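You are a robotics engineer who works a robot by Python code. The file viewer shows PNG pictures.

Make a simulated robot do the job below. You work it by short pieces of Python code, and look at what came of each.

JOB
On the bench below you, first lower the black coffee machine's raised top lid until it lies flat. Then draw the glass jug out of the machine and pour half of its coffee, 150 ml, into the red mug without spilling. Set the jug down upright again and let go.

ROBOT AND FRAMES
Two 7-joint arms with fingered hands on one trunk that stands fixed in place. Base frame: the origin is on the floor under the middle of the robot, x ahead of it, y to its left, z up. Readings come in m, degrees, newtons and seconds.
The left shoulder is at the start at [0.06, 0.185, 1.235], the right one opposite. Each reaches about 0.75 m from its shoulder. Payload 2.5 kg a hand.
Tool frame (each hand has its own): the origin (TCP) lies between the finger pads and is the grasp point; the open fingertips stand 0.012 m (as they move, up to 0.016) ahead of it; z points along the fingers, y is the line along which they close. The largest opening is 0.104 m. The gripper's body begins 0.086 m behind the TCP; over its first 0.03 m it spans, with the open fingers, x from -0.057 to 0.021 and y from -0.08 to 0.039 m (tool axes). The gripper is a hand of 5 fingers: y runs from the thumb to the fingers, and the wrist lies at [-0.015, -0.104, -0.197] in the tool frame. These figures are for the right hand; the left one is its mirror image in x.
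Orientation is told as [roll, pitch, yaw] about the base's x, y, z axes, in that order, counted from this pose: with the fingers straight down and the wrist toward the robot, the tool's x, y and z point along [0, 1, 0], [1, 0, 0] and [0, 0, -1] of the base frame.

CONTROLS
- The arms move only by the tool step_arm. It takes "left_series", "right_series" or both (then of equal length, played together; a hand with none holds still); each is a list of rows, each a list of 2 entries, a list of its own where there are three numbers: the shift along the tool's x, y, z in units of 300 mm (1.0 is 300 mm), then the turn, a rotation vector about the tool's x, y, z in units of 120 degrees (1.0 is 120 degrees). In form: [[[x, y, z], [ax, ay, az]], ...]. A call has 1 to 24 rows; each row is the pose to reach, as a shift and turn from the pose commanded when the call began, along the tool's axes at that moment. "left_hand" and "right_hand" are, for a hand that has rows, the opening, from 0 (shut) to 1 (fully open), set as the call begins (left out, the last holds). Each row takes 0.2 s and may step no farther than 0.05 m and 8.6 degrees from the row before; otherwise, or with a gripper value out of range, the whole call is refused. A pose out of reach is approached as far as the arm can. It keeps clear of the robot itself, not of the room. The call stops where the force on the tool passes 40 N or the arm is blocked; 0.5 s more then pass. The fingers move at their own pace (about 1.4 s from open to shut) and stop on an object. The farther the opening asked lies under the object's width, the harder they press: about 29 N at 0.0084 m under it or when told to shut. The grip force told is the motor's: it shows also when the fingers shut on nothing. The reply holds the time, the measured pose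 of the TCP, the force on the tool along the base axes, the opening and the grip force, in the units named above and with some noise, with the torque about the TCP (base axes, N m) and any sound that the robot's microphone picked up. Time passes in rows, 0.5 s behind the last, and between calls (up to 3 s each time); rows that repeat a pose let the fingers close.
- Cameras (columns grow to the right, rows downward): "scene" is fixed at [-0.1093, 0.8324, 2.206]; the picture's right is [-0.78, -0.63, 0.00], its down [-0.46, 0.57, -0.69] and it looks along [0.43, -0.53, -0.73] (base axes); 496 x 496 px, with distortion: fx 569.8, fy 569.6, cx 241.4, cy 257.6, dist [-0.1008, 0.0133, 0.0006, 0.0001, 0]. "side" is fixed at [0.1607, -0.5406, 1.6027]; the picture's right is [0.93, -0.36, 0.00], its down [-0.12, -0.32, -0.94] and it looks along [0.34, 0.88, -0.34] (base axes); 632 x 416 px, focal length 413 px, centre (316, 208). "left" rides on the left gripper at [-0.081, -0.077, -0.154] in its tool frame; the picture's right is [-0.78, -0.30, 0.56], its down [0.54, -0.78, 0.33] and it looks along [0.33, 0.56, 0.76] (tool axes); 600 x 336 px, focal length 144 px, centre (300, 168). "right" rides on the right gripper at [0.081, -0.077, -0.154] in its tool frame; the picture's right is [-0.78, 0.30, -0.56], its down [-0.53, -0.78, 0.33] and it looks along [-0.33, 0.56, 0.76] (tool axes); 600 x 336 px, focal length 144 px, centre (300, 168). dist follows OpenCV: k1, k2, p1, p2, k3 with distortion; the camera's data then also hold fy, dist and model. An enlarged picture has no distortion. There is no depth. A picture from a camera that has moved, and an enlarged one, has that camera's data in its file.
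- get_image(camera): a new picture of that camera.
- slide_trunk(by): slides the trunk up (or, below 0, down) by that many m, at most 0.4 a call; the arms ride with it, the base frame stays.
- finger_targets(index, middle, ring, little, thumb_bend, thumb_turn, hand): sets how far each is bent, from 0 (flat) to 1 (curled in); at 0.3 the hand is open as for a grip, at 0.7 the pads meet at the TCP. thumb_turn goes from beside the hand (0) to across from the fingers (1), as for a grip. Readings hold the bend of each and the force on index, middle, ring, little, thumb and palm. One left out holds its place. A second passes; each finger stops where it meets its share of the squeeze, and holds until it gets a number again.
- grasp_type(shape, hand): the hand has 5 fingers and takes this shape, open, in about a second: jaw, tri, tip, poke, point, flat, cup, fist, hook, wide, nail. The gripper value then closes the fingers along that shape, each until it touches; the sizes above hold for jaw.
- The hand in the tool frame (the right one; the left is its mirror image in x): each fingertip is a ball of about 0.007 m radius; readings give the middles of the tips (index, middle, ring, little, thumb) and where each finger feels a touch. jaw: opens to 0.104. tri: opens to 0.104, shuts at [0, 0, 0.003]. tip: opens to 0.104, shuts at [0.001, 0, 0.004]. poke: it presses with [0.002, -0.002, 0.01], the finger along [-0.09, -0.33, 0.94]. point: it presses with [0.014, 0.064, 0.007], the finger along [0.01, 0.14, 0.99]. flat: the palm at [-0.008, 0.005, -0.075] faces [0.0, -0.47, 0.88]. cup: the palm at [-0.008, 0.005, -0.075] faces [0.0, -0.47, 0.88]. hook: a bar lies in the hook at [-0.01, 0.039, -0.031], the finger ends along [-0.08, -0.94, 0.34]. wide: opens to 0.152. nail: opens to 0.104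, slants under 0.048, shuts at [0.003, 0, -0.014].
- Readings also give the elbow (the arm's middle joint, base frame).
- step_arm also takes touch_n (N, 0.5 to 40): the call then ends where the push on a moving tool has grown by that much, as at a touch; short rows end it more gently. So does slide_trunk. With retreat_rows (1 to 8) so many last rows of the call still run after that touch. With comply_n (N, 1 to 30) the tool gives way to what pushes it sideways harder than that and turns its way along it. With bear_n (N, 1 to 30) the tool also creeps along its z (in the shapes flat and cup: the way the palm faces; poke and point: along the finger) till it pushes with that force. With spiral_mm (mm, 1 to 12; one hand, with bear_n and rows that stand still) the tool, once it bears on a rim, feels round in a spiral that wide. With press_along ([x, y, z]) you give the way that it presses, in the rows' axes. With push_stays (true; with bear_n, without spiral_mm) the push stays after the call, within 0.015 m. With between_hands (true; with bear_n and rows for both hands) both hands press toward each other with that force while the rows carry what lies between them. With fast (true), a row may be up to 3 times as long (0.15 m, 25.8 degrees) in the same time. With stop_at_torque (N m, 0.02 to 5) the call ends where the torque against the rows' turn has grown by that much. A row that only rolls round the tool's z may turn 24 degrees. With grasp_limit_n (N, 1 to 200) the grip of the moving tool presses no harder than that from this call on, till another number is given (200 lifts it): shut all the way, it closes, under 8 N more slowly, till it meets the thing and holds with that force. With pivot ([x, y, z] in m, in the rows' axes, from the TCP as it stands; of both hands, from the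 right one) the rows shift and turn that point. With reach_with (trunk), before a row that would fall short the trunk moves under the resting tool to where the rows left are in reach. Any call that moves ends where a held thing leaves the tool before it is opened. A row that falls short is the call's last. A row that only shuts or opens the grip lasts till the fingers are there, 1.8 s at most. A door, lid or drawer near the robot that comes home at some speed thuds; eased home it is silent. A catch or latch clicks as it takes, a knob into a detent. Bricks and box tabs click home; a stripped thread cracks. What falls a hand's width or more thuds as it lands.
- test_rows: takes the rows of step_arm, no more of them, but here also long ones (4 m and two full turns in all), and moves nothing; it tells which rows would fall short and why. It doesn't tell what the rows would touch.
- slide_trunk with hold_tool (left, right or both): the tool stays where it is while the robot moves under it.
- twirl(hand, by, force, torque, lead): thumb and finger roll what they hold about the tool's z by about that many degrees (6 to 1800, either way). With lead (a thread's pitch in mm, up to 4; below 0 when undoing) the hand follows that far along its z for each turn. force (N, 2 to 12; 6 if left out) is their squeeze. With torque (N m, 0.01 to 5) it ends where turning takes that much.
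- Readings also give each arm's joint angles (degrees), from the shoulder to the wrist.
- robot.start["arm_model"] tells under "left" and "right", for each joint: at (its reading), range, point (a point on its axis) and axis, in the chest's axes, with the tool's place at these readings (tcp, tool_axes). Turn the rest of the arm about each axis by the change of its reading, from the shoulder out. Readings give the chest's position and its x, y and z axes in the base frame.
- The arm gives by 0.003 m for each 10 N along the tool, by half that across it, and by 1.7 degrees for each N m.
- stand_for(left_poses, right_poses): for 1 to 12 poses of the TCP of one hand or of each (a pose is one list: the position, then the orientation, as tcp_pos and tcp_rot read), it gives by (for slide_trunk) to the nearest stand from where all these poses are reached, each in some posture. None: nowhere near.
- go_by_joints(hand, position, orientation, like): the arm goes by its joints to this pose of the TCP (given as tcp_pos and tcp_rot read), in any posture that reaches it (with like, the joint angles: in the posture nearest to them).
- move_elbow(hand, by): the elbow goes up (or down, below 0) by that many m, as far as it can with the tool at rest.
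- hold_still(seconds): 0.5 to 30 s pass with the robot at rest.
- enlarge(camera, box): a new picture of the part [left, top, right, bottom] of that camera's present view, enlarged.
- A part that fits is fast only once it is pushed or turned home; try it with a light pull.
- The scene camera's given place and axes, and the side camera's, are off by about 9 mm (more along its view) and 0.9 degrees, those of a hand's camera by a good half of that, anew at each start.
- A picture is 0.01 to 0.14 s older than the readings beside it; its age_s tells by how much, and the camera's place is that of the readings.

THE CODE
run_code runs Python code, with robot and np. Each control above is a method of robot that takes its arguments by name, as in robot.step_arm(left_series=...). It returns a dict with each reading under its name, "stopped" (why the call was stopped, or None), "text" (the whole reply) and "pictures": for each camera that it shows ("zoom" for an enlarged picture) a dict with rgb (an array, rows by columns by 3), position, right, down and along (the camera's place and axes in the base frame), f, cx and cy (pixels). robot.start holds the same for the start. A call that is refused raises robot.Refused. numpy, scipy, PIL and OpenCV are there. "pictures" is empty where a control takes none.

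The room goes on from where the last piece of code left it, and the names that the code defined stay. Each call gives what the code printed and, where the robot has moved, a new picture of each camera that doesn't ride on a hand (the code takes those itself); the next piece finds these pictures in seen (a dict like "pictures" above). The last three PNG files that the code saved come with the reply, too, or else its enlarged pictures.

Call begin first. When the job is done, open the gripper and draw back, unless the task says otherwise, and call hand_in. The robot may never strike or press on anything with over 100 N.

Request:
begin()

```text
The code runs in /workdir/runs/start0.
clock: 0.0
left_tcp_pos: [0.3136, 0.2964, 1.4797]
left_tcp_rot: [-0.1, 0.1, 0.0]
left_wrist_force: [-0.7, -0.6, -0.7]
left_ft_torque: [0.0, 0.01, -0.01]
left_grip_width: 0.1036
left_finger_force: 0.1
left_shape: jaw
left_bend: [0.3, 0.3, 0.3, 0.3, 0.3, 0.97]
left_finger forces: [0.0, 0.0, 0.0, 0.0, 0.0, 0.0]
left_fingertips: [[-0.0056, 0.0575, 0.0028], [0.0107, 0.0591, 0.0039], [0.0276, 0.0597, -0.0004], [0.0431, 0.0566, -0.0188], [-0.0007, -0.0589, 0.0023]]
left_joint angles: [2.3, 145.5, 41.6, 55.6, 130.6, -106.7, 7.8]
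left_elbow: [0.0652, 0.3273, 1.462]
right_tcp_pos: [0.3231, -0.0187, 1.5071]
right_tcp_rot: [0.0, 0.1, -0.1]
right_wrist_force: [0.0, 0.1, -0.6]
right_ft_torque: [0.01, 0.01, 0.03]
right_grip_width: 0.1034
right_finger_force: 0.1
right_shape: jaw
right_bend: [0.3, 0.3, 0.3, 0.3, 0.3, 0.97]
right_finger forces: [0.0, 0.0, 0.0, 0.1, 0.0, 0.1]
right_fingertips: [[0.0062, 0.0579, 0.0028], [-0.0109, 0.0591, 0.0035], [-0.0287, 0.0595, -0.0006], [-0.0429, 0.0569, -0.0189], [0.0, -0.0585, 0.002]]
right_joint angles: [165.1, -2.3, -103.1, 30.6, -57.3, 115.2, -144.0]
right_elbow: [0.1326, -0.1546, 1.495]
trunk travel left (down, up): [-0.79, 0.06]
chest position: [0.0036, 0.0013, 1.234]
chest axes: [[1.0, -0.0002, -0.002], [0.0002, 1.0, -0.0015], [0.002, 0.0015, 1.0]]
at 0 s; pictures: scene, side
```

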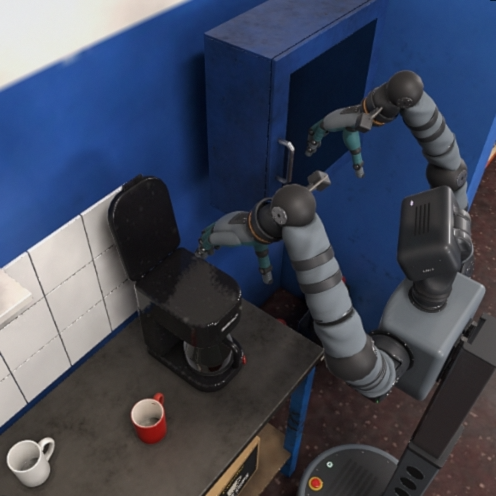

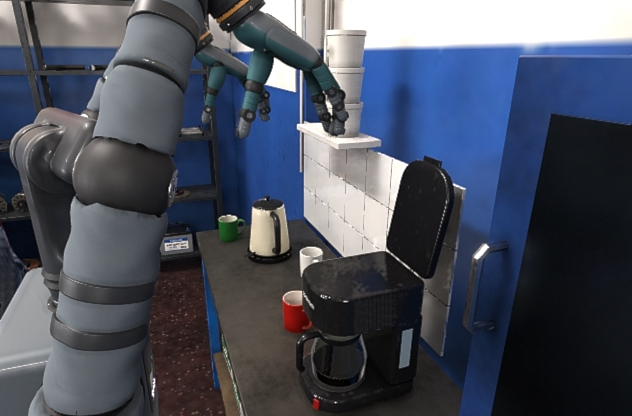

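```python
from PIL import Image
import json
print(robot.start.keys())
print(robot.start['arm_model'])
for k,v in robot.start['pictures'].items():
    print(k,{a:b for a,b in v.items() if a!='rgb'})
def save(p,name,scale=1):
    im=Image.fromarray(np.asarray(p['rgb']).astype(np.uint8))
    if scale!=1: im=im.resize((int(im.width*scale),int(im.height*scale)),Image.LANCZOS)
    im.save(name)
P={}
r=robot.enlarge(camera='scene',box=[90,160,290,460]); P['sc0']=r['pictures']['zoom']; save(P['sc0'],'a.png')
print({a:b for a,b in P['sc0'].items() if a!='rgb'},P['sc0']['rgb'].shape)
r=robot.enlarge(camera='side',box=[260,146,480,416]); P['sd0']=r['pictures']['zoom']; save(P['sd0'],'b.png')
print({a:b for a,b in P['sd0'].items() if a!='rgb'},P['sd0']['rgb'].shape)
l=robot.get_image(camera='left')['pictures']['left']; rr=robot.get_image(camera='right')['pictures']['right']
P['l0']=l;P['r0']=rr
Image.fromarray(np.vstack([l['rgb'],rr['rgb']])).resize((1200,1344),Image.LANCZOS).save('c.png')
```

```text
dict_keys(['stopped', 'text', 'clock', 'left_tcp_pos', 'left_tcp_rot', 'left_wrist_force', 'left_ft_torque', 'left_grip_width', 'left_finger_force', 'left_shape', 'left_bend', 'left_finger forces', 'left_fingertips', 'left_joint angles', 'left_elbow', 'right_tcp_pos', 'right_tcp_rot', 'right_wrist_force', 'right_ft_torque', 'right_grip_width', 'right_finger_force', 'right_shape', 'right_bend', 'right_finger forces', 'right_fingertips', 'right_joint angles', 'right_elbow', 'trunk travel left (down, up)', 'chest position', 'chest axes', 'pictures', 'arm_model'])
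{'left': {'at': [2.33, 145.48, 41.65, 55.56, 130.65, -106.69, 7.84], 'range': [[-66.0, 170.0], [-23.0, 147.0], [-147.0, 147.0], [2.0, 144.0], [-164.0, 164.0], [-115.0, 115.0], [-172.0, 172.0]], 'point': [[0.0576, 0.123, 0.0003], [0.0576, 0.1832, 0.0003], [0.0547, 0.229, 0.0671], [0.0627, 0.3249, 0.231], [0.1014, 0.3296, 0.3054], [0.2024, 0.3067, 0.4445], [0.2356, 0.3068, 0.4006]], 'axis': [[0.0, -1.0, -0.0015], [0.9991, -0.0001, 0.0426], [0.0351, -0.5654, -0.824], [0.682, 0.6163, -0.3938], [-0.5826, 0.1322, -0.8019], [-0.1088, -0.9905, -0.0843], [-0.6042, -0.0014, 0.7969]], 'slides': [False, False, False, False, False, False, False], 'tcp': [0.3074, 0.2921, 0.2475], 'tool_axes': [[0.0002, 1.0, 0.0019], [1.0, -0.0002, 0.0029], [0.0029, 0.0019, -1.0]]}, 'right': {'at': [165.12, -2.28, -103.12, 30.61, -57.29, 115.22, -143.99], 'range': [[-66.0, 170.0], [-23.0, 147.0], [-147.0, 147.0], [2.0, 144.0], [-164.0, 164.0], [-115.0, 115.0], [-172.0, 172.0]], 'point': [[0.0576, -0.1266, -0.0001], [0.0576, -0.1868, -0.0002], [0.0782, -0.1837, 0.0781], [0.1305, -0.157, 0.2588], [0.1561, -0.1302, 0.3342], [0.2126, -0.0386, 0.4701], [0.2459, -0.0384, 0.4263]], 'axis': [[0.0, -1.0, -0.0015], [0.967, 0.0004, -0.2549], [0.2547, 0.0384, 0.9662], [-0.944, 0.2264, 0.2399], [0.326, 0.5286, 0.7838], [-0.4675, 0.8108, -0.3523], [0.6045, 0.0024, -0.7966]], 'slides': [False, False, False, False, False, False, False], 'tcp': [0.3178, -0.0229, 0.2733], 'tool_axes': [[0.001, 1.0, 0.0038], [1.0, -0.001, 0.0034], [0.0034, 0.0037, -1.0]]}}
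scene {'position': array([-0.1093,  0.8324,  2.206 ]), 'right': array([-0.7766, -0.63  ,  0.    ]), 'down': array([-0.4586,  0.5653, -0.6857]), 'along': array([ 0.432 , -0.5325, -0.7279]), 'f': 569.8, 'cx': 241.4, 'cy': 257.6, 'fy': 569.6, 'dist': array([-1.008e-01,  1.330e-02,  6.000e-04,  1.000e-04,  0.000e+00]), 'model': 'radial', 'age_s': 0.028}
right {'position': array([0.2463, 0.0626, 1.6604]), 'right': array([ 0.2951, -0.7768,  0.5563]), 'down': array([-0.7778, -0.5335, -0.3323]), 'along': array([ 0.5549, -0.3346, -0.7616]), 'f': 144.2, 'cx': 300.0, 'cy': 168.0, 'age_s': 0.044}
left {'position': array([0.2362, 0.2149, 1.6341]), 'right': array([-0.298 , -0.7765, -0.5551]), 'down': array([-0.7763,  0.5356, -0.3324]), 'along': array([ 0.5554,  0.3318, -0.7624]), 'f': 144.2, 'cx': 300.0, 'cy': 168.0, 'age_s': 0.048}
side {'position': array([ 0.1607, -0.5406,  1.6027]), 'right': array([ 0.933, -0.36 ,  0.   ]), 'down': array([-0.122 , -0.3162, -0.9408]), 'along': array([ 0.3387,  0.8777, -0.339 ]), 'f': 412.8, 'cx': 316.0, 'cy': 208.0, 'age_s': 0.022}
{'position': array([-0.1093,  0.8324,  2.206 ]), 'right': array([-0.7766, -0.63  ,  0.    ]), 'down': array([-0.4586,  0.5653, -0.6857]), 'along': array([ 0.432 , -0.5325, -0.7279]), 'f': 926.2, 'cx': 333.4, 'cy': 160.3, 'age_s': 0.028} (496, 496, 3)
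{'position': array([ 0.1607, -0.5406,  1.6027]), 'right': array([ 0.933, -0.36 ,  0.   ]), 'down': array([-0.122 , -0.3162, -0.9408]), 'along': array([ 0.3387,  0.8777, -0.339 ]), 'f': 635.9, 'cx': 232.8, 'cy': 95.5, 'age_s': 0.022} (416, 632, 3)
at 0 s; pictures: a.png, b.png, c.png
```

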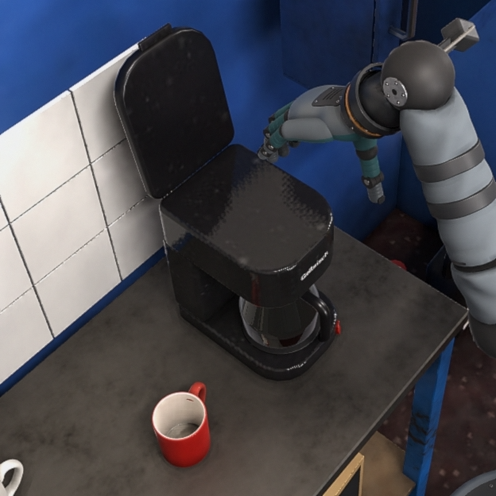

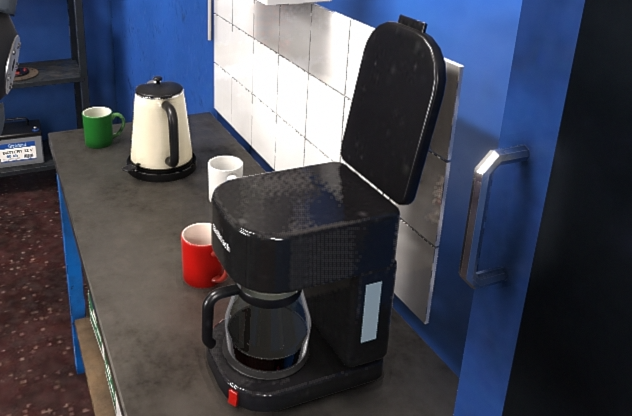

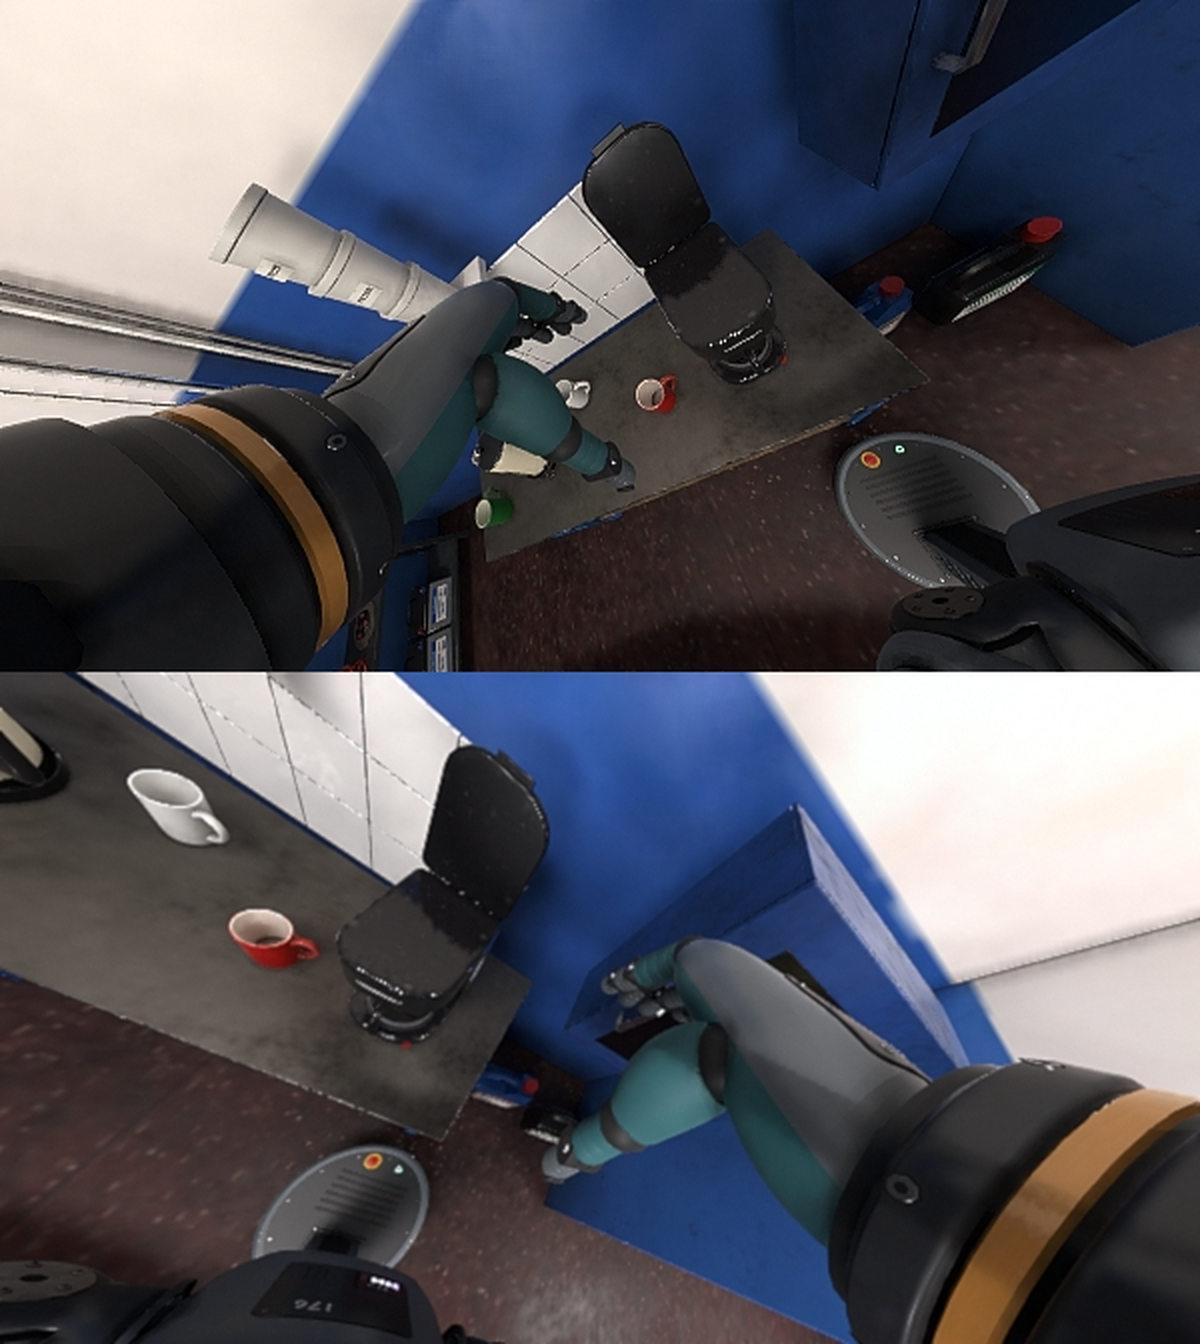

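```python
import cv2
from scipy.spatial.transform import Rotation as Rot
from PIL import ImageDraw
np.set_printoptions(precision=4,suppress=True,linewidth=150)
def ray(p,u,v):
    if p.get('dist') is not None and np.any(p.get('dist')):
        K=np.array([[p['f'],0,p['cx']],[0,p.get('fy',p['f']),p['cy']],[0,0,1]])
        x,y=cv2.undistortPoints(np.array([[[u,v]]],float),K,np.array(p['dist'],float))[0,0]
    else:
        x=(u-p['cx'])/p['f']; y=(v-p['cy'])/p['f']
    d=np.array(p['along'])+x*np.array(p['right'])+y*np.array(p['down'])
    return np.array(p['position'],float),d/np.linalg.norm(d)
def proj(p,X):
    d=np.array(X,float)-np.array(p['position'])
    z=d@np.array(p['along']); x=d@np.array(p['right'])/z; y=d@np.array(p['down'])/z
    if p.get('dist') is not None and np.any(p.get('dist')):
        k1,k2,p1,p2,k3=p['dist']; r2=x*x+y*y; s=1+k1*r2+k2*r2*r2
        x,y=x*s+2*p1*x*y+p2*(r2+2*x*x),y*s+p1*(r2+2*y*y)+2*p2*x*y
    return np.stack([p['cx']+p['f']*x,p['cy']+p['f']*y],-1)
def tri(*obs):
    A=np.zeros((3,3));b=np.zeros(3);rs=[]
    for p,u,v in obs:
        o,d=ray(p,u,v);M=np.eye(3)-np.outer(d,d);A+=M;b+=M@o;rs.append((o,d))
    X=np.linalg.solve(A,b)
    return X,[round(float(np.linalg.norm(np.cross(X-o,d))),4) for o,d in rs]
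def onz(p,u,v,z):
    o,d=ray(p,u,v); return o+d*(z-o[2])/d[2]
def zoom(cam,box,name,fn=None,scale=2):
    r=robot.enlarge(camera=cam,box=box); p=r['pictures']['zoom']; P[name]=p
    if fn: save(p,fn,scale)
    return p
zoom('scene',[155,305,265,415],'sc1','a.png')
zoom('side',[270,300,420,416],'sd1','b.png')
zoom('right',[100,20,310,210],'r1','c.png')
for n in ['sc1','sd1','r1']: print(P[n]['rgb'].shape,P[n]['f'])
```

```text
(496, 496, 3) 2533.8
(416, 632, 3) 1480.2
(336, 600, 3) 255.1
at 0 s; pictures: a.png, b.png, c.png
```

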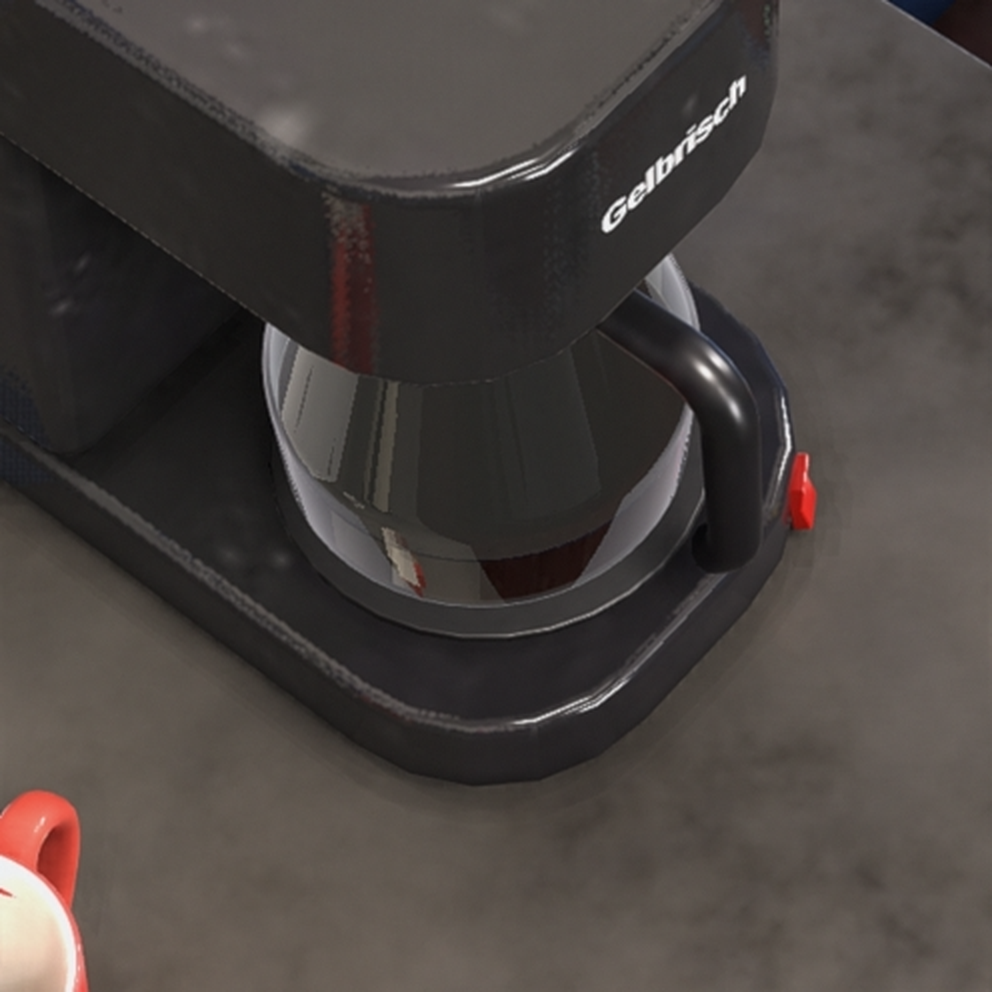

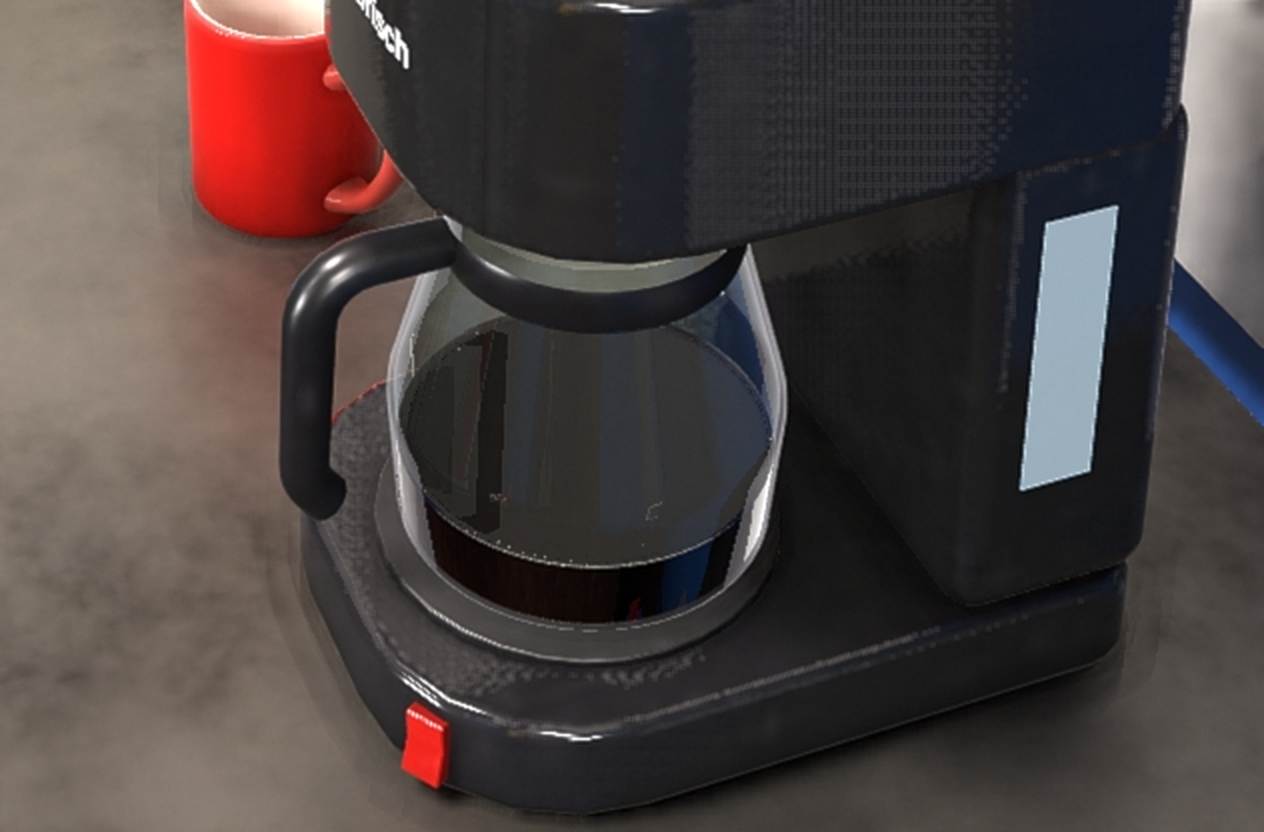

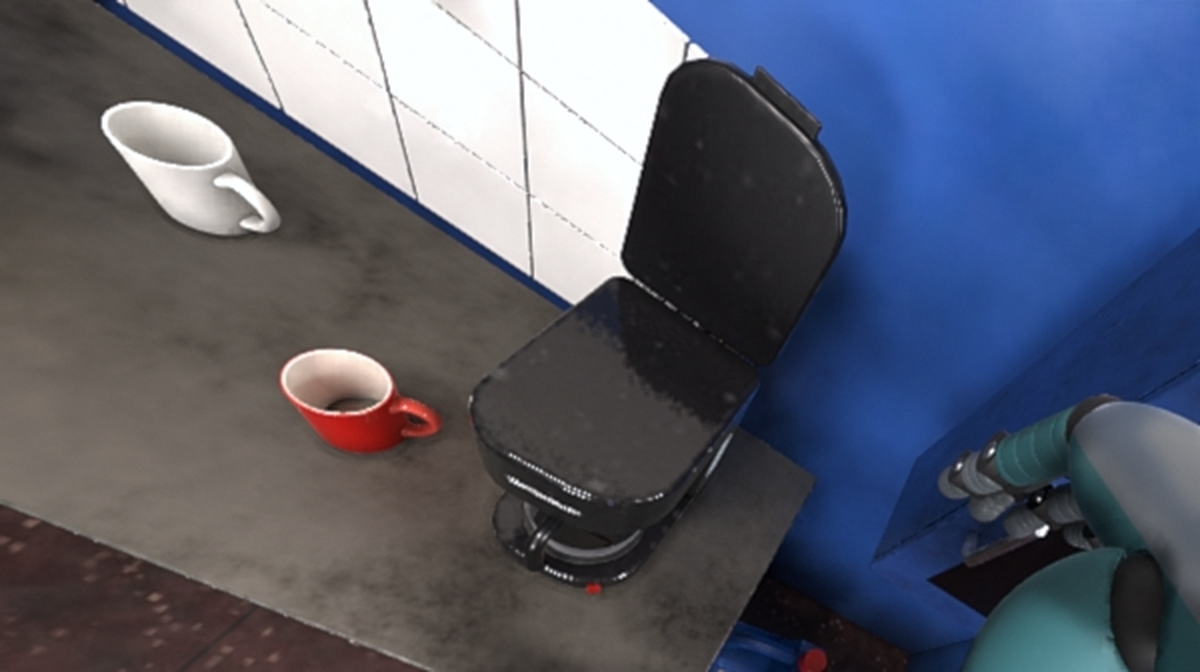

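```python
zoom('scene',[95,165,245,315],'sc2','a.png')
zoom('side',[290,146,480,300],'sd2','b.png')
zoom('left',[270,50,420,205],'l1','c.png')
print('switch',tri((P['sc1'],803/2,490/2),(P['sd1'],425/2,745/2),(P['r1'],297,295)))
print('handle low end',tri((P['sc1'],722/2,550/2),(P['sd1'],322/2,495/2)))
print('handle corner',tri((P['sc1'],718/2,380/2),(P['sd1'],322/2,285/2)))
print('h of logo',tri((P['sc1'],742/2,92/2),(P['sd1'],405/2,62/2),(P['r1'],580/2,515/2)))
```

```text
switch (array([0.4272, 0.1452, 0.8618]), [0.0092, 0.0014, 0.0082])
handle low end (array([0.4163, 0.2068, 0.9159]), [0.0035, 0.0035])
handle corner (array([0.4175, 0.2053, 1.0003]), [0.0042, 0.0042])
h of logo (array([0.4307, 0.1739, 1.0945]), [0.0055, 0.002, 0.0066])
at 0 s; pictures: a.png, b.png, c.png
```

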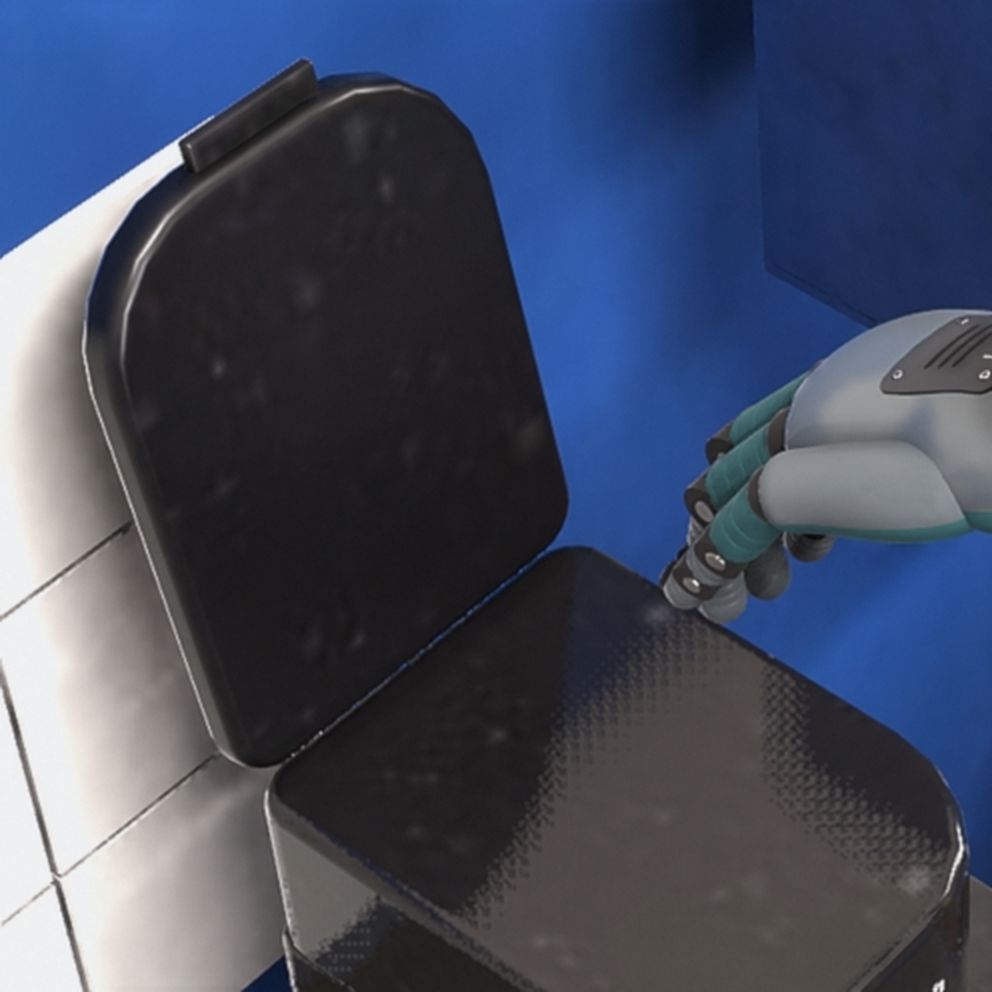

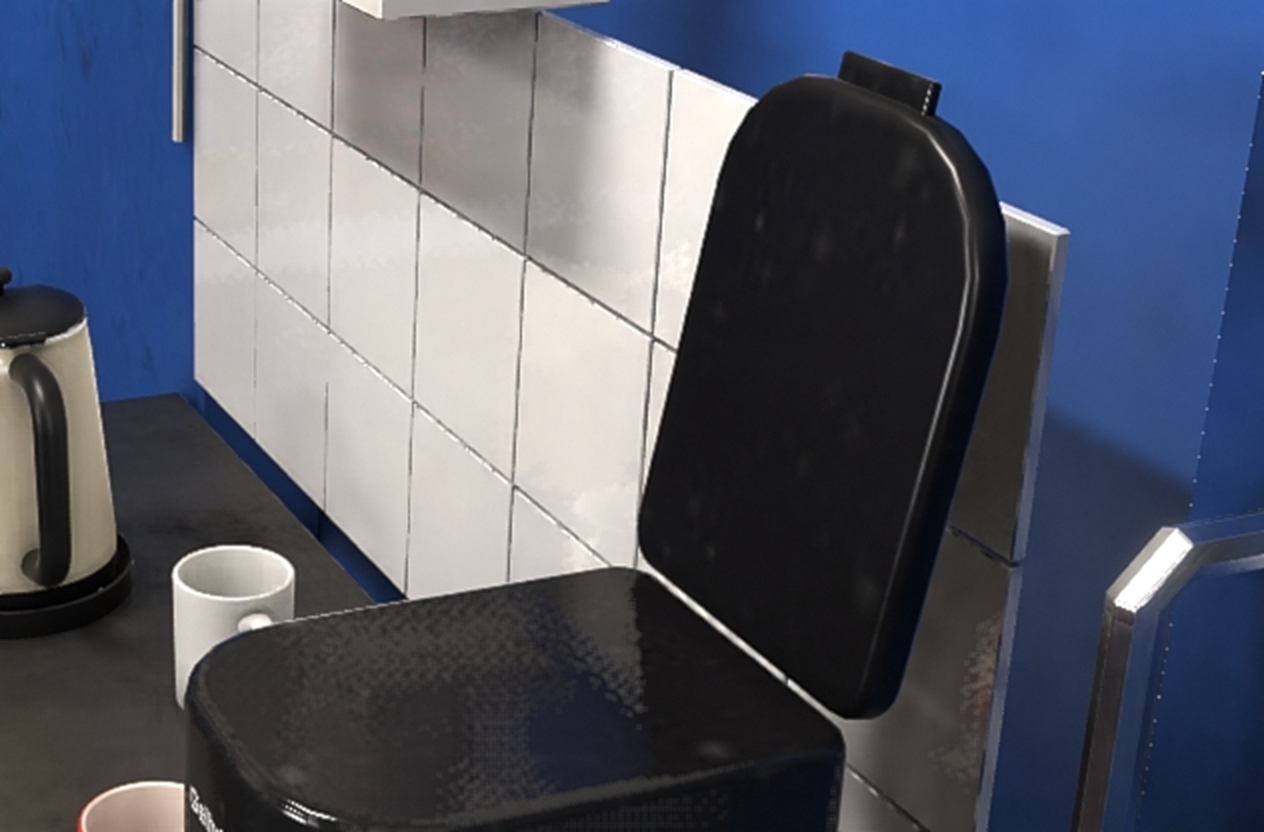

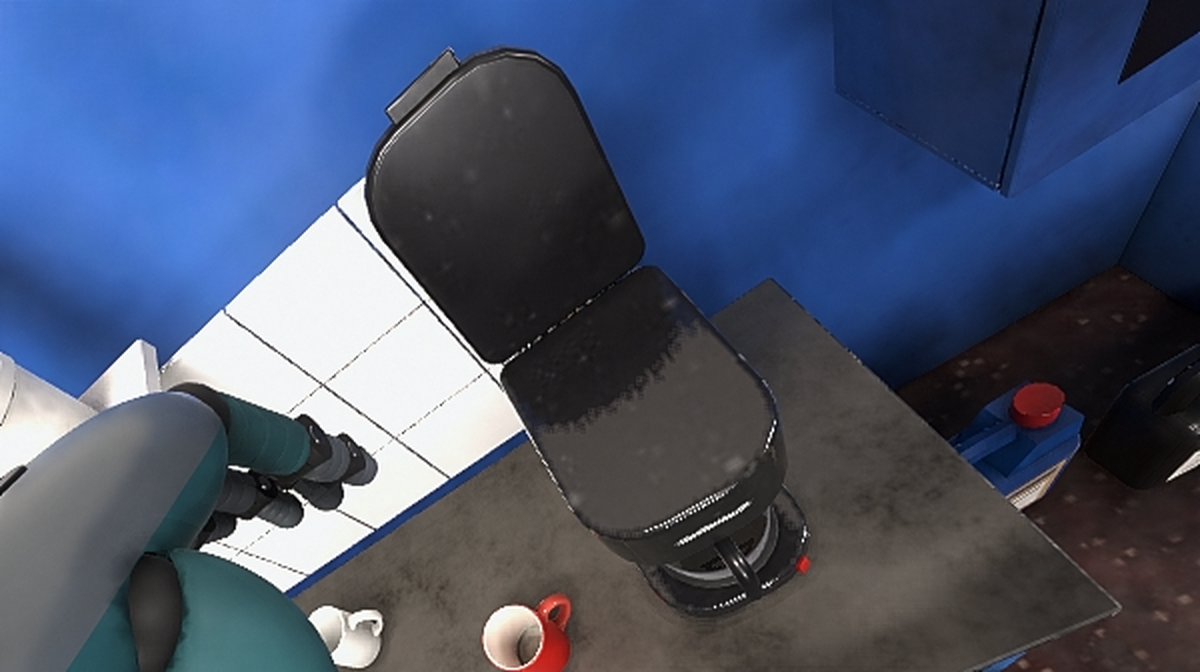

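```python
from scipy.optimize import least_squares
P['scF']=robot.start['pictures']['scene'];P['sdF']=robot.start['pictures']['side']
CAM={'sc0':'scene','sc1':'scene','sc2':'scene','scF':'scene','sd0':'side','sd1':'side','sd2':'side','sdF':'side','l0':'left','l1':'left','r0':'right','r1':'right'}
OBS={
'tabL':[('sc2',185/2,143/2),('sd2',847/2,52/2),('l1',388/2,108/2),('r1',759/2,67/2)],
'tabR':[('sc2',307/2,60/2),('sd2',937/2,84/2),('l1',449/2,49/2),('r1',821/2,125/2)],
'sw':[('sc1',803/2,490/2),('sd1',425/2,745/2),('r1',297,295),('l1',803/2,565/2)],
'h':[('sc1',742/2,92/2),('sd1',405/2,62/2),('r1',290,515/2),('l1',375,503/2)],
'G':[('sc1',608/2,222/2),('sd2',192/2,797/2),('r1',254,239),('l1',677/2,543/2)],
'benchFR':[('l1',1121/2,304),('scF',324,350),('r0',443/2,234)],
'benchBR':[('l1',386,279/2),('r1',815/2,479/2)],
'hlow':[('sc1',722/2,550/2),('sd1',322/2,495/2)],
'hcorner':[('sc1',718/2,380/2),('sd1',322/2,285/2)],
'mugR':[('sc0',179,415),('r1',337/2,381/2),('l1',513/2,637/2)],
'mugW':[('scF',24.5,456),('r1',168/2,134/2),('sd2',234/2,572/2)],
'hingeL':[('sc2',292/2,757/2),('sd2',650/2,570/2),('l1',506/2,362/2),('r1',633/2,279/2)],
'hingeR':[('sc2',548/2,550/2),('sd2',838/2,717/2),('l1',640/2,266/2),('r1',756/2,366/2)],
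'cab':[('sc2',765/2,268/2),('l1',836/2,91/2),('r1',873/2,563/2)],
}
CORR={c:np.zeros(6) for c in ['scene','side','left','right']}
def corr(p,c):
    R=np.stack([p['right'],p['down'],p['along']],1)
    R2=R@Rot.from_rotvec(c[3:]).as_matrix()
    q=dict(p);q['position']=np.array(p['position'])+R@c[:3];q['right'],q['down'],q['along']=R2.T
    return q
def C(n): return corr(P[n],CORR[CAM[n]])
KNOWN={}
def bundle(verbose=True):
    cams=list(CORR);names=[n for n in OBS if n not in KNOWN]
    X0=[tri(*[(C(n),u,v) for n,u,v in OBS[k]])[0] for k in names]
    x0=np.concatenate([np.concatenate([CORR[c] for c in cams]),np.ravel(X0)])
    def res(x,det=False):
        cs={c:x[6*i:6*i+6] for i,c in enumerate(cams)};out=[];D={}
        Q={n:corr(P[n],cs[CAM[n]]) for n in CAM}
        pts={k:x[24+3*j:27+3*j] for j,k in enumerate(names)};pts.update(KNOWN)
        for k in OBS:
            X=pts[k];D[k]=[]
            for n,u,v in OBS[k]:
                q=Q[n];e=proj(q,X)-[u,v];dist=np.linalg.norm(X-q['position'])
                sig=np.hypot(0.8,0.001*q['f']/dist)
                out+=list(e/sig);D[k].append((n,round(float(np.linalg.norm(e)*dist/q['f']*1000),1)))
        for c in cams:
            s=1 if c in('scene','side') else .55
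            out+=list(cs[c][:3]/(np.array([.005,.005,.009])*s))+list(cs[c][3:]/(np.radians(.55)*s))
        return (pts,D) if det else np.array(out)
    s=least_squares(res,x0,loss='soft_l1',f_scale=2)
    for i,c in enumerate(cams): CORR[c]=s.x[6*i:6*i+6]
    pts,D=res(s.x,True)
    if verbose:
        for c in cams: print(c,CORR[c][:3]*1000,np.degrees(CORR[c][3:]))
        for k in pts: print(k,pts[k],D[k])
    return pts
PT=bundle()
```

```text
scene [-2.6465 -3.0994  1.2904] [0.1175 0.6283 0.1631]
side [ 0.0604  2.5974 11.8691] [-0.1495  0.006  -0.5227]
left [-0.4508  2.5336 -8.2893] [-0.4802 -0.0035 -0.1718]
right [ 1.2909 -0.2085  6.2767] [0.1258 0.3799 0.1827]
tabL [0.7125 0.2221 1.3953] [('sc2', 0.4), ('sd2', 0.2), ('l1', 1.6), ('r1', 0.8)]
tabR [0.7133 0.165  1.3948] [('sc2', 0.7), ('sd2', 0.6), ('l1', 1.0), ('r1', 0.8)]
sw [0.4271 0.1367 0.87  ] [('sc1', 0.2), ('sd1', 0.3), ('r1', 2.7), ('l1', 1.3)]
h [0.4295 0.1643 1.0998] [('sc1', 1.4), ('sd1', 0.8), ('r1', 2.7), ('l1', 1.8)]
G [0.4282 0.2252 1.103 ] [('sc1', 1.2), ('sd2', 0.7), ('r1', 1.2), ('l1', 2.6)]
benchFR [ 0.2796 -0.0464  0.8423] [('l1', 0.7), ('scF', 0.3), ('r0', 2.1)]
benchBR [ 0.7621 -0.0398  0.866 ] [('l1', 0.1), ('r1', 0.2)]
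hlow [0.4128 0.1952 0.9224] [('sc1', 0.6), ('sd1', 0.6)]
hcorner [0.4139 0.1935 1.0054] [('sc1', 1.0), ('sd1', 1.0)]
mugR [0.4842 0.4455 0.9489] [('sc0', 0.4), ('r1', 0.9), ('l1', 1.6)]
mugW [0.6273 0.7095 0.9495] [('scF', 0.1), ('r1', 0.4), ('sd2', 0.2)]
hingeL [0.6633 0.264  1.1502] [('sc2', 1.1), ('sd2', 1.1), ('l1', 2.9), ('r1', 1.5)]
hingeR [0.6652 0.1199 1.1484] [('sc2', 1.4), ('sd2', 1.3), ('l1', 2.9), ('r1', 1.4)]
cab [ 0.7713 -0.1321  1.0627] [('sc2', 1.3), ('l1', 1.2), ('r1', 180.6)]
at 0 s; pictures: none, as the robot has not moved
```

```python
import time,datetime
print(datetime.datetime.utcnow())
AM=robot.start['arm_model']
R0=np.array([[0,1,0],[1,0,0],[0,0,-1.]]).T
def rpy2R(rpy): return Rot.from_euler('xyz',rpy,degrees=True).as_matrix()@R0
def R2rpy(R): return Rot.from_matrix(R@R0.T).as_euler('xyz',degrees=True)
def fk(h,q,chest,full=False):
    m=AM[h];R=np.eye(3);t=np.zeros(3);pts=[];axs=[]
    for i in range(7):
        a=np.array(m['axis'][i]);a=a/np.linalg.norm(a);p=np.array(m['point'][i])
        pts.append(R@p+t+chest);axs.append(R@a)
        Ri=Rot.from_rotvec(a*np.radians(q[i]-m['at'][i])).as_matrix()
        t=t+R@(p-Ri@p);R=R@Ri
    T=np.array(m['tool_axes']).T
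    pos=R@np.array(m['tcp'])+t+chest
    return (pos,R@T,np.array(pts),np.array(axs)) if full else (pos,R@T)
CH0=np.array(robot.start['chest position'])
for h in('left','right'):
    p,R,pts,ax=fk(h,AM[h]['at'],CH0,True);print(p,R2rpy(R));print(np.linalg.norm(pts[3]-pts[1]),np.linalg.norm(pts[5]-pts[3]),R.T@(pts[5]-p))
def ik(h,pos,R,chest,q0,w=0.0,marg=3):
    rg=np.array(AM[h]['range']);lo=rg[:,0]+marg;hi=rg[:,1]-marg
    q=np.clip(np.array(q0,float),lo,hi)
    for it in range(80):
        p,Rc,pts,ax=fk(h,q,chest,True)
        e=np.concatenate([pos-p,0.2*Rot.from_matrix(R@Rc.T).as_rotvec()])
        if np.linalg.norm(e)<2e-4: break
        J=np.vstack([np.cross(ax,p-pts).T,0.2*ax.T])
        act=np.ones(7)
        for _ in range(3):
            Ja=J*act
            dq=Ja.T@np.linalg.solve(Ja@Ja.T+1e-4*np.eye(6),e)
            bad=((q<=lo+1e-6)&(dq<0))|((q>=hi-1e-6)&(dq>0))
            if not bad.any():break
            act[bad]=0
        dq=np.degrees(dq);dq*=min(1,15/max(1e-9,abs(dq).max()))
        q=np.clip(q+dq,lo,hi)
    return q,float(np.linalg.norm(e))
rng=np.random.default_rng(0)
def iks(h,pos,R,chest,n=12):
    rg=np.array(AM[h]['range']);out=[]
    for i in range(n):
        q,e=ik(h,pos,R,chest,rng.uniform(rg[:,0],rg[:,1]))
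        if e<1e-3: out.append(q)
    return out
for h in('left','right'):
  for pitch in (0,-15,-30,-45,-60):
    for yaw in (0,):
        print(h,pitch,robot.stand_for(**{h+'_poses':[[[0.712,0.193,1.388],[0,pitch,yaw]]]})['text'][:200])
zoom('scene',[120,385,185,450],'sc3','a.png');CAM['sc3']='scene'
```

```text
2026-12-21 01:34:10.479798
[0.311  0.2934 1.4815] [ 0.1089 -0.1661 -0.0116]
0.2707903063257621 0.2557920639894835 [ 0.015  -0.1044 -0.1973]
[ 0.3214 -0.0216  1.5073] [ 0.215  -0.1947 -0.0577]
0.2707091612782987 0.2557472580498176 [-0.0151 -0.1045 -0.1972]
Traceback (most recent call last):
  File "code5", line 49, in <module>
    print(h,pitch,robot.stand_for(**{h+'_poses':[[[0.712,0.193,1.388],[0,pitch,yaw]]]})['text'][:200])
                  ~~~~~~~~~~~~~~~^^^^^^^^^^^^^^^^^^^^^^^^^^^^^^^^^^^^^^^^^^^^^^^^^^^^^^
Refused: a pose must be a list of 6 entries
at 0 s; pictures: none, as the robot has not moved
```

```python
HINGE=np.array([0.665,0.193,1.15])
def lidpt(th,r,n):
    a=np.radians(th);u=np.array([-np.cos(a),0,np.sin(a)]);nn=np.array([np.sin(a),0,np.cos(a)])
    return HINGE+r*u+n*nn
def toolR(pitch,side=0):
    return rpy2R([0,pitch,0])@Rot.from_rotvec([0,np.radians(side),0]).as_matrix()
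chest=CH0+[0,0,0.055]
for side in (0,-20,-40):
  print('side',side)
  ths=np.linspace(100,0,11)
  poses=[(lidpt(t,0.243,0.005),toolR(np.interp(t,[0,100],[-85,-35]),side*np.interp(t,[0,100],[1,0]))) for t in ths]
  print(poses[-1][1])
  sols=iks('left',*poses[0],chest,10)
  for q in sols:
    ok=True;qs=[q]
    for p,R in poses[1:]:
        q,e=ik('left',p,R,chest,q);qs.append(q)
        if e>1e-3: ok=False
    print(ok,qs[0].round(),qs[-1].round(),fk('left',qs[-1],chest,True)[2][[3,5]].round(2).tolist())
zoom('scene',[120,385,185,450],'sc3','a.png');CAM['sc3']='scene'
```

```text
side 0
[[ 0.      0.0872  0.9962]
 [ 1.      0.      0.    ]
 [ 0.      0.9962 -0.0872]]
False [ 132.  -13.  141.   49. -105.  -29.  -42.] [ 119.  -20.  144.  141.   -2. -112. -139.] [[0.29, 0.1, 1.4], [0.24, 0.26, 1.21]]
False [125. -18. 120.  49. -85. -37. -43.] [ 119.  -20.  144.  141.   -2. -112. -139.] [[0.29, 0.1, 1.4], [0.24, 0.26, 1.21]]
False [  98.   21.  -49.   49. -140.   59. -160.] [ -27.   22.    8.  126. -161.  -20. -169.] [[-0.04, 0.29, 1.06], [0.22, 0.27, 1.08]]
False [ 102.   23.  -58.   49. -134.   57. -157.] [ -27.   22.    8.  126. -161.  -20. -169.] [[-0.04, 0.29, 1.06], [0.22, 0.27, 1.08]]
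False [ 111.   26.  -82.   49. -118.   49. -150.] [ -27.   22.    8.  126. -161.  -20. -169.] [[-0.04, 0.29, 1.06], [0.22, 0.27, 1.08]]
False [ 133.   17. -144.   48.  114.  -26.   31.] [  77.   55. -140.  127.  -76. -112.  122.] [[0.22, 0.4, 1.24], [0.22, 0.21, 1.07]]
side -20
[[ 0.3407  0.0872  0.9361]
 [ 0.9397  0.     -0.342 ]
 [-0.0298  0.9962 -0.0819]]
False [132. -13. 139.  49.  77.  29. 138.] [123. -16. 144. 136. 161. 112.  37.] [[0.29, 0.12, 1.42], [0.26, 0.28, 1.22]]
False [128. -16. 128.  49.  88.  34. 137.] [123. -16. 144. 136. 161. 112.  37.] [[0.29, 0.12, 1.42], [0.26, 0.28, 1.22]]
False [ 92.  13. -23.  48.  21. -65.   9.] [-25.  29.   4. 121.  14.  29.  18.] [[-0.02, 0.32, 1.07], [0.23, 0.27, 1.07]]
False [ 131.   20. -137.   49.  105.  -29.   33.] [  83.   68. -144.  120.  -90.  -93.  148.] [[0.17, 0.43, 1.26], [0.23, 0.27, 1.07]]
False [131. -14. 137.  49.  79.  30. 138.] [123. -16. 144. 136. 161. 112.  37.] [[0.29, 0.12, 1.42], [0.26, 0.28, 1.22]]
side -40
[[ 0.6403  0.0872  0.7631]
 [ 0.766   0.     -0.6428]
 [-0.056   0.9962 -0.0668]]
True [  93.   14.  -27.   49. -156.   64. -169.] [ -14.   60.  -15.  108. -144.  -51. -159.] [[0.05, 0.42, 1.15], [0.27, 0.33, 1.06]]
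False [133. -12. 143.  49.  72.  28. 139.] [133.  33. 144. 126.  95. 112.   2.] [[0.23, 0.34, 1.43], [0.22, 0.38, 1.17]]
False [116.  26. -96.  48.  71. -44.  33.] [  86.   69. -144.  111. -102.  -87.  169.] [[0.17, 0.43, 1.27], [0.26, 0.32, 1.06]]
False [131. -14. 137.  49.  80.  30. 137.] [133.  33. 144. 126.  95. 112.   2.] [[0.23, 0.34, 1.43], [0.22, 0.38, 1.17]]
at 0 s; pictures: a.png
```

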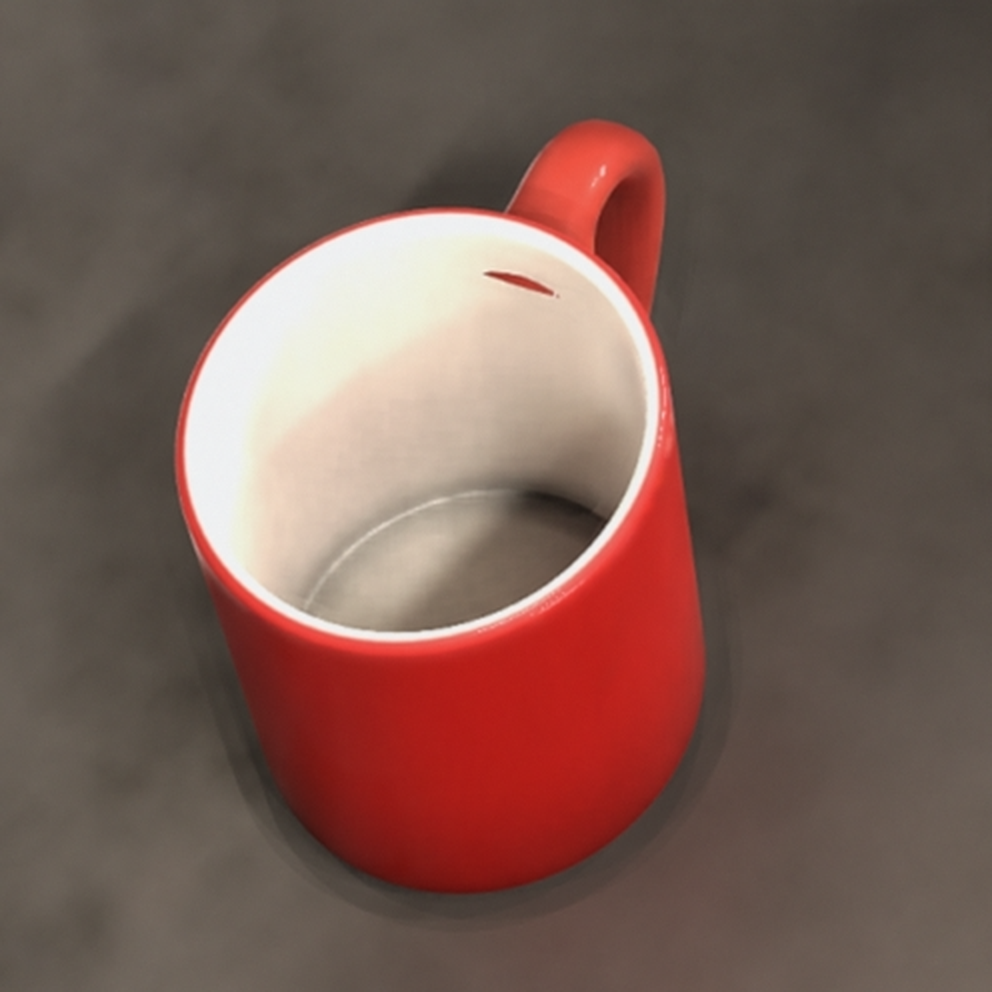

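```python
for side0,side,pe in ((0,-30,-80),(-15,-40,-80),(-20,-45,-75),(-25,-50,-85)):
  print('side',side0,side,pe)
  ths=np.linspace(100,0,11)
  poses=[(lidpt(t,0.243,0.005),toolR(np.interp(t,[0,100],[pe,-33]),np.interp(t,[0,100],[side,side0]))) for t in ths]
  q=np.array([92,20,-30,48,21,-65,9.])
  for p,R in poses:
        q,e=ik('left',p,R,chest,q)
        print(round(e,4),q.round(),p.round(3),fk('left',q,chest,True)[2][[3,5]].round(2).tolist())
```

```text
side 0 -30 -80
0.0 [ 95.  13. -28.  44.  25. -65.  10.] [0.712 0.193 1.388] [[0.32, 0.24, 1.33], [0.52, 0.21, 1.5]]
0.0 [ 85.  21. -25.  71.  27. -72.  16.] [0.67  0.193 1.393] [[0.32, 0.27, 1.28], [0.47, 0.22, 1.48]]
0.0 [ 76.  27. -21.  90.  29. -75.  21.] [0.628 0.193 1.39 ] [[0.3, 0.3, 1.25], [0.42, 0.23, 1.46]]
0.0001 [ 66.  31. -15. 106.  31. -75.  25.] [0.587 0.193 1.38 ] [[0.28, 0.32, 1.21], [0.37, 0.24, 1.43]]
0.0001 [ 53.  36.  -9. 119.  32. -72.  29.] [0.548 0.193 1.363] [[0.25, 0.34, 1.17], [0.33, 0.25, 1.4]]
0.0 [ 38.  38.  -0. 130.  33. -64.  30.] [0.513 0.193 1.339] [[0.21, 0.35, 1.14], [0.3, 0.26, 1.36]]
0.0 [ 20.  38.   9. 138.  34. -52.  28.] [0.482 0.193 1.31 ] [[0.15, 0.35, 1.1], [0.27, 0.27, 1.31]]
0.0 [  1.  36.  16. 141.  38. -34.  21.] [0.457 0.193 1.276] [[0.08, 0.35, 1.07], [0.25, 0.28, 1.25]]
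0.0 [-16.  38.  16. 138.  43. -11.  12.] [0.438 0.193 1.238] [[0.02, 0.35, 1.08], [0.24, 0.29, 1.2]]
0.0 [-26.  46.   9. 130.  44.  15.   9.] [0.427 0.193 1.197] [[-0.0, 0.38, 1.11], [0.24, 0.3, 1.14]]
0.0 [-25.  50.  -2. 119.  38.  35.  12.] [0.422 0.193 1.155] [[0.01, 0.39, 1.12], [0.24, 0.3, 1.08]]
side -15 -40 -80
0.0 [ 95.  16. -20.  39.  39. -61.   3.] [0.712 0.193 1.388] [[0.32, 0.25, 1.33], [0.52, 0.26, 1.49]]
0.0001 [ 83.  22. -17.  67.  40. -68.  11.] [0.67  0.193 1.393] [[0.31, 0.28, 1.28], [0.48, 0.27, 1.47]]
0.0 [ 72.  27. -12.  86.  42. -70.  16.] [0.628 0.193 1.39 ] [[0.3, 0.3, 1.24], [0.43, 0.27, 1.45]]
0.0001 [ 62.  31.  -6. 101.  45. -69.  19.] [0.587 0.193 1.38 ] [[0.28, 0.32, 1.2], [0.39, 0.28, 1.42]]
0.0001 [ 49.  34.   1. 114.  48. -65.  21.] [0.548 0.193 1.363] [[0.24, 0.33, 1.16], [0.35, 0.29, 1.39]]
0.0002 [ 35.  34.   9. 124.  52. -59.  19.] [0.513 0.193 1.339] [[0.2, 0.34, 1.12], [0.31, 0.3, 1.34]]
0.0 [ 19.  32.  17. 130.  58. -49.  11.] [0.482 0.193 1.31 ] [[0.15, 0.33, 1.08], [0.29, 0.3, 1.3]]
0.0 [  3.  30.  22. 133.  72. -36.  -6.] [0.457 0.193 1.276] [[0.09, 0.33, 1.06], [0.27, 0.31, 1.25]]
0.0 [ -8.  26.  23. 130.  99. -29. -39.] [0.438 0.193 1.238] [[0.05, 0.31, 1.05], [0.26, 0.32, 1.19]]
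0.0001 [-10.  14.  26. 123. 116. -43. -65.] [0.427 0.193 1.197] [[0.03, 0.26, 1.03], [0.26, 0.33, 1.13]]
0.0 [ -9.   7.  28. 111. 125. -56. -81.] [0.422 0.193 1.155] [[0.04, 0.23, 1.02], [0.26, 0.33, 1.08]]
side -20 -45 -75
0.0001 [ 95.  16. -17.  36.  43. -61.  -1.] [0.712 0.193 1.388] [[0.32, 0.25, 1.33], [0.53, 0.27, 1.48]]
0.0001 [ 82.  22. -14.  64.  45. -67.   9.] [0.67  0.193 1.393] [[0.31, 0.28, 1.28], [0.48, 0.28, 1.47]]
0.0 [ 72.  27.  -9.  83.  47. -70.  14.] [0.628 0.193 1.39 ] [[0.3, 0.3, 1.23], [0.44, 0.29, 1.45]]
0.0001 [ 62.  30.  -4.  98.  50. -69.  17.] [0.587 0.193 1.38 ] [[0.28, 0.32, 1.2], [0.39, 0.3, 1.42]]
0.0001 [ 50.  32.   3. 110.  54. -67.  18.] [0.548 0.193 1.363] [[0.25, 0.33, 1.16], [0.36, 0.3, 1.39]]
0.0001 [ 36.  33.  11. 120.  59. -61.  15.] [0.513 0.193 1.339] [[0.21, 0.33, 1.12], [0.32, 0.31, 1.35]]
0.0 [ 22.  30.  19. 127.  66. -54.   7.] [0.482 0.193 1.31 ] [[0.16, 0.33, 1.08], [0.3, 0.32, 1.3]]
0.0 [  8.  26.  25. 129.  78. -47.  -8.] [0.457 0.193 1.276] [[0.11, 0.31, 1.06], [0.28, 0.32, 1.25]]
0.0 [ -1.  19.  28. 127.  95. -45. -31.] [0.438 0.193 1.238] [[0.07, 0.28, 1.04], [0.27, 0.33, 1.2]]
0.0 [ -5.  11.  30. 121. 109. -51. -53.] [0.427 0.193 1.197] [[0.05, 0.25, 1.03], [0.26, 0.34, 1.14]]
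0.0 [ -5.   6.  31. 111. 118. -61. -69.] [0.422 0.193 1.155] [[0.05, 0.22, 1.02], [0.27, 0.34, 1.09]]
side -25 -50 -85
0.0 [ 96.  16. -14.  32.  48. -60.  -5.] [0.712 0.193 1.388] [[0.32, 0.25, 1.34], [0.53, 0.29, 1.48]]
0.0001 [ 81.  22. -11.  62.  49. -66.   6.] [0.67  0.193 1.393] [[0.31, 0.28, 1.27], [0.48, 0.3, 1.46]]
0.0 [ 70.  27.  -6.  82.  52. -67.  11.] [0.628 0.193 1.39 ] [[0.3, 0.3, 1.23], [0.44, 0.3, 1.44]]
0.0002 [ 58.  29.  -0.  97.  56. -65.  12.] [0.587 0.193 1.38 ] [[0.27, 0.32, 1.18], [0.4, 0.31, 1.41]]
0.0001 [ 46.  31.   7. 109.  60. -61.  11.] [0.548 0.193 1.363] [[0.24, 0.32, 1.14], [0.36, 0.32, 1.37]]
0.0002 [ 33.  30.  15. 117.  67. -55.   5.] [0.513 0.193 1.339] [[0.2, 0.32, 1.1], [0.33, 0.32, 1.33]]
0.0 [ 20.  26.  21. 122.  78. -50.  -7.] [0.482 0.193 1.31 ] [[0.16, 0.31, 1.07], [0.31, 0.33, 1.28]]
0.0 [  9.  20.  26. 123.  93. -48. -27.] [0.457 0.193 1.276] [[0.12, 0.29, 1.05], [0.29, 0.34, 1.23]]
0.0 [  3.  13.  30. 119. 108. -54. -48.] [0.438 0.193 1.238] [[0.09, 0.25, 1.03], [0.29, 0.34, 1.17]]
0.0 [  1.   7.  32. 111. 118. -64. -65.] [0.427 0.193 1.197] [[0.08, 0.23, 1.02], [0.29, 0.35, 1.12]]
0.0 [  2.   4.  33.  99. 124. -75. -79.] [0.422 0.193 1.155] [[0.09, 0.22, 1.02], [0.3, 0.35, 1.06]]
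at 0 s; pictures: none, as the robot has not moved
```

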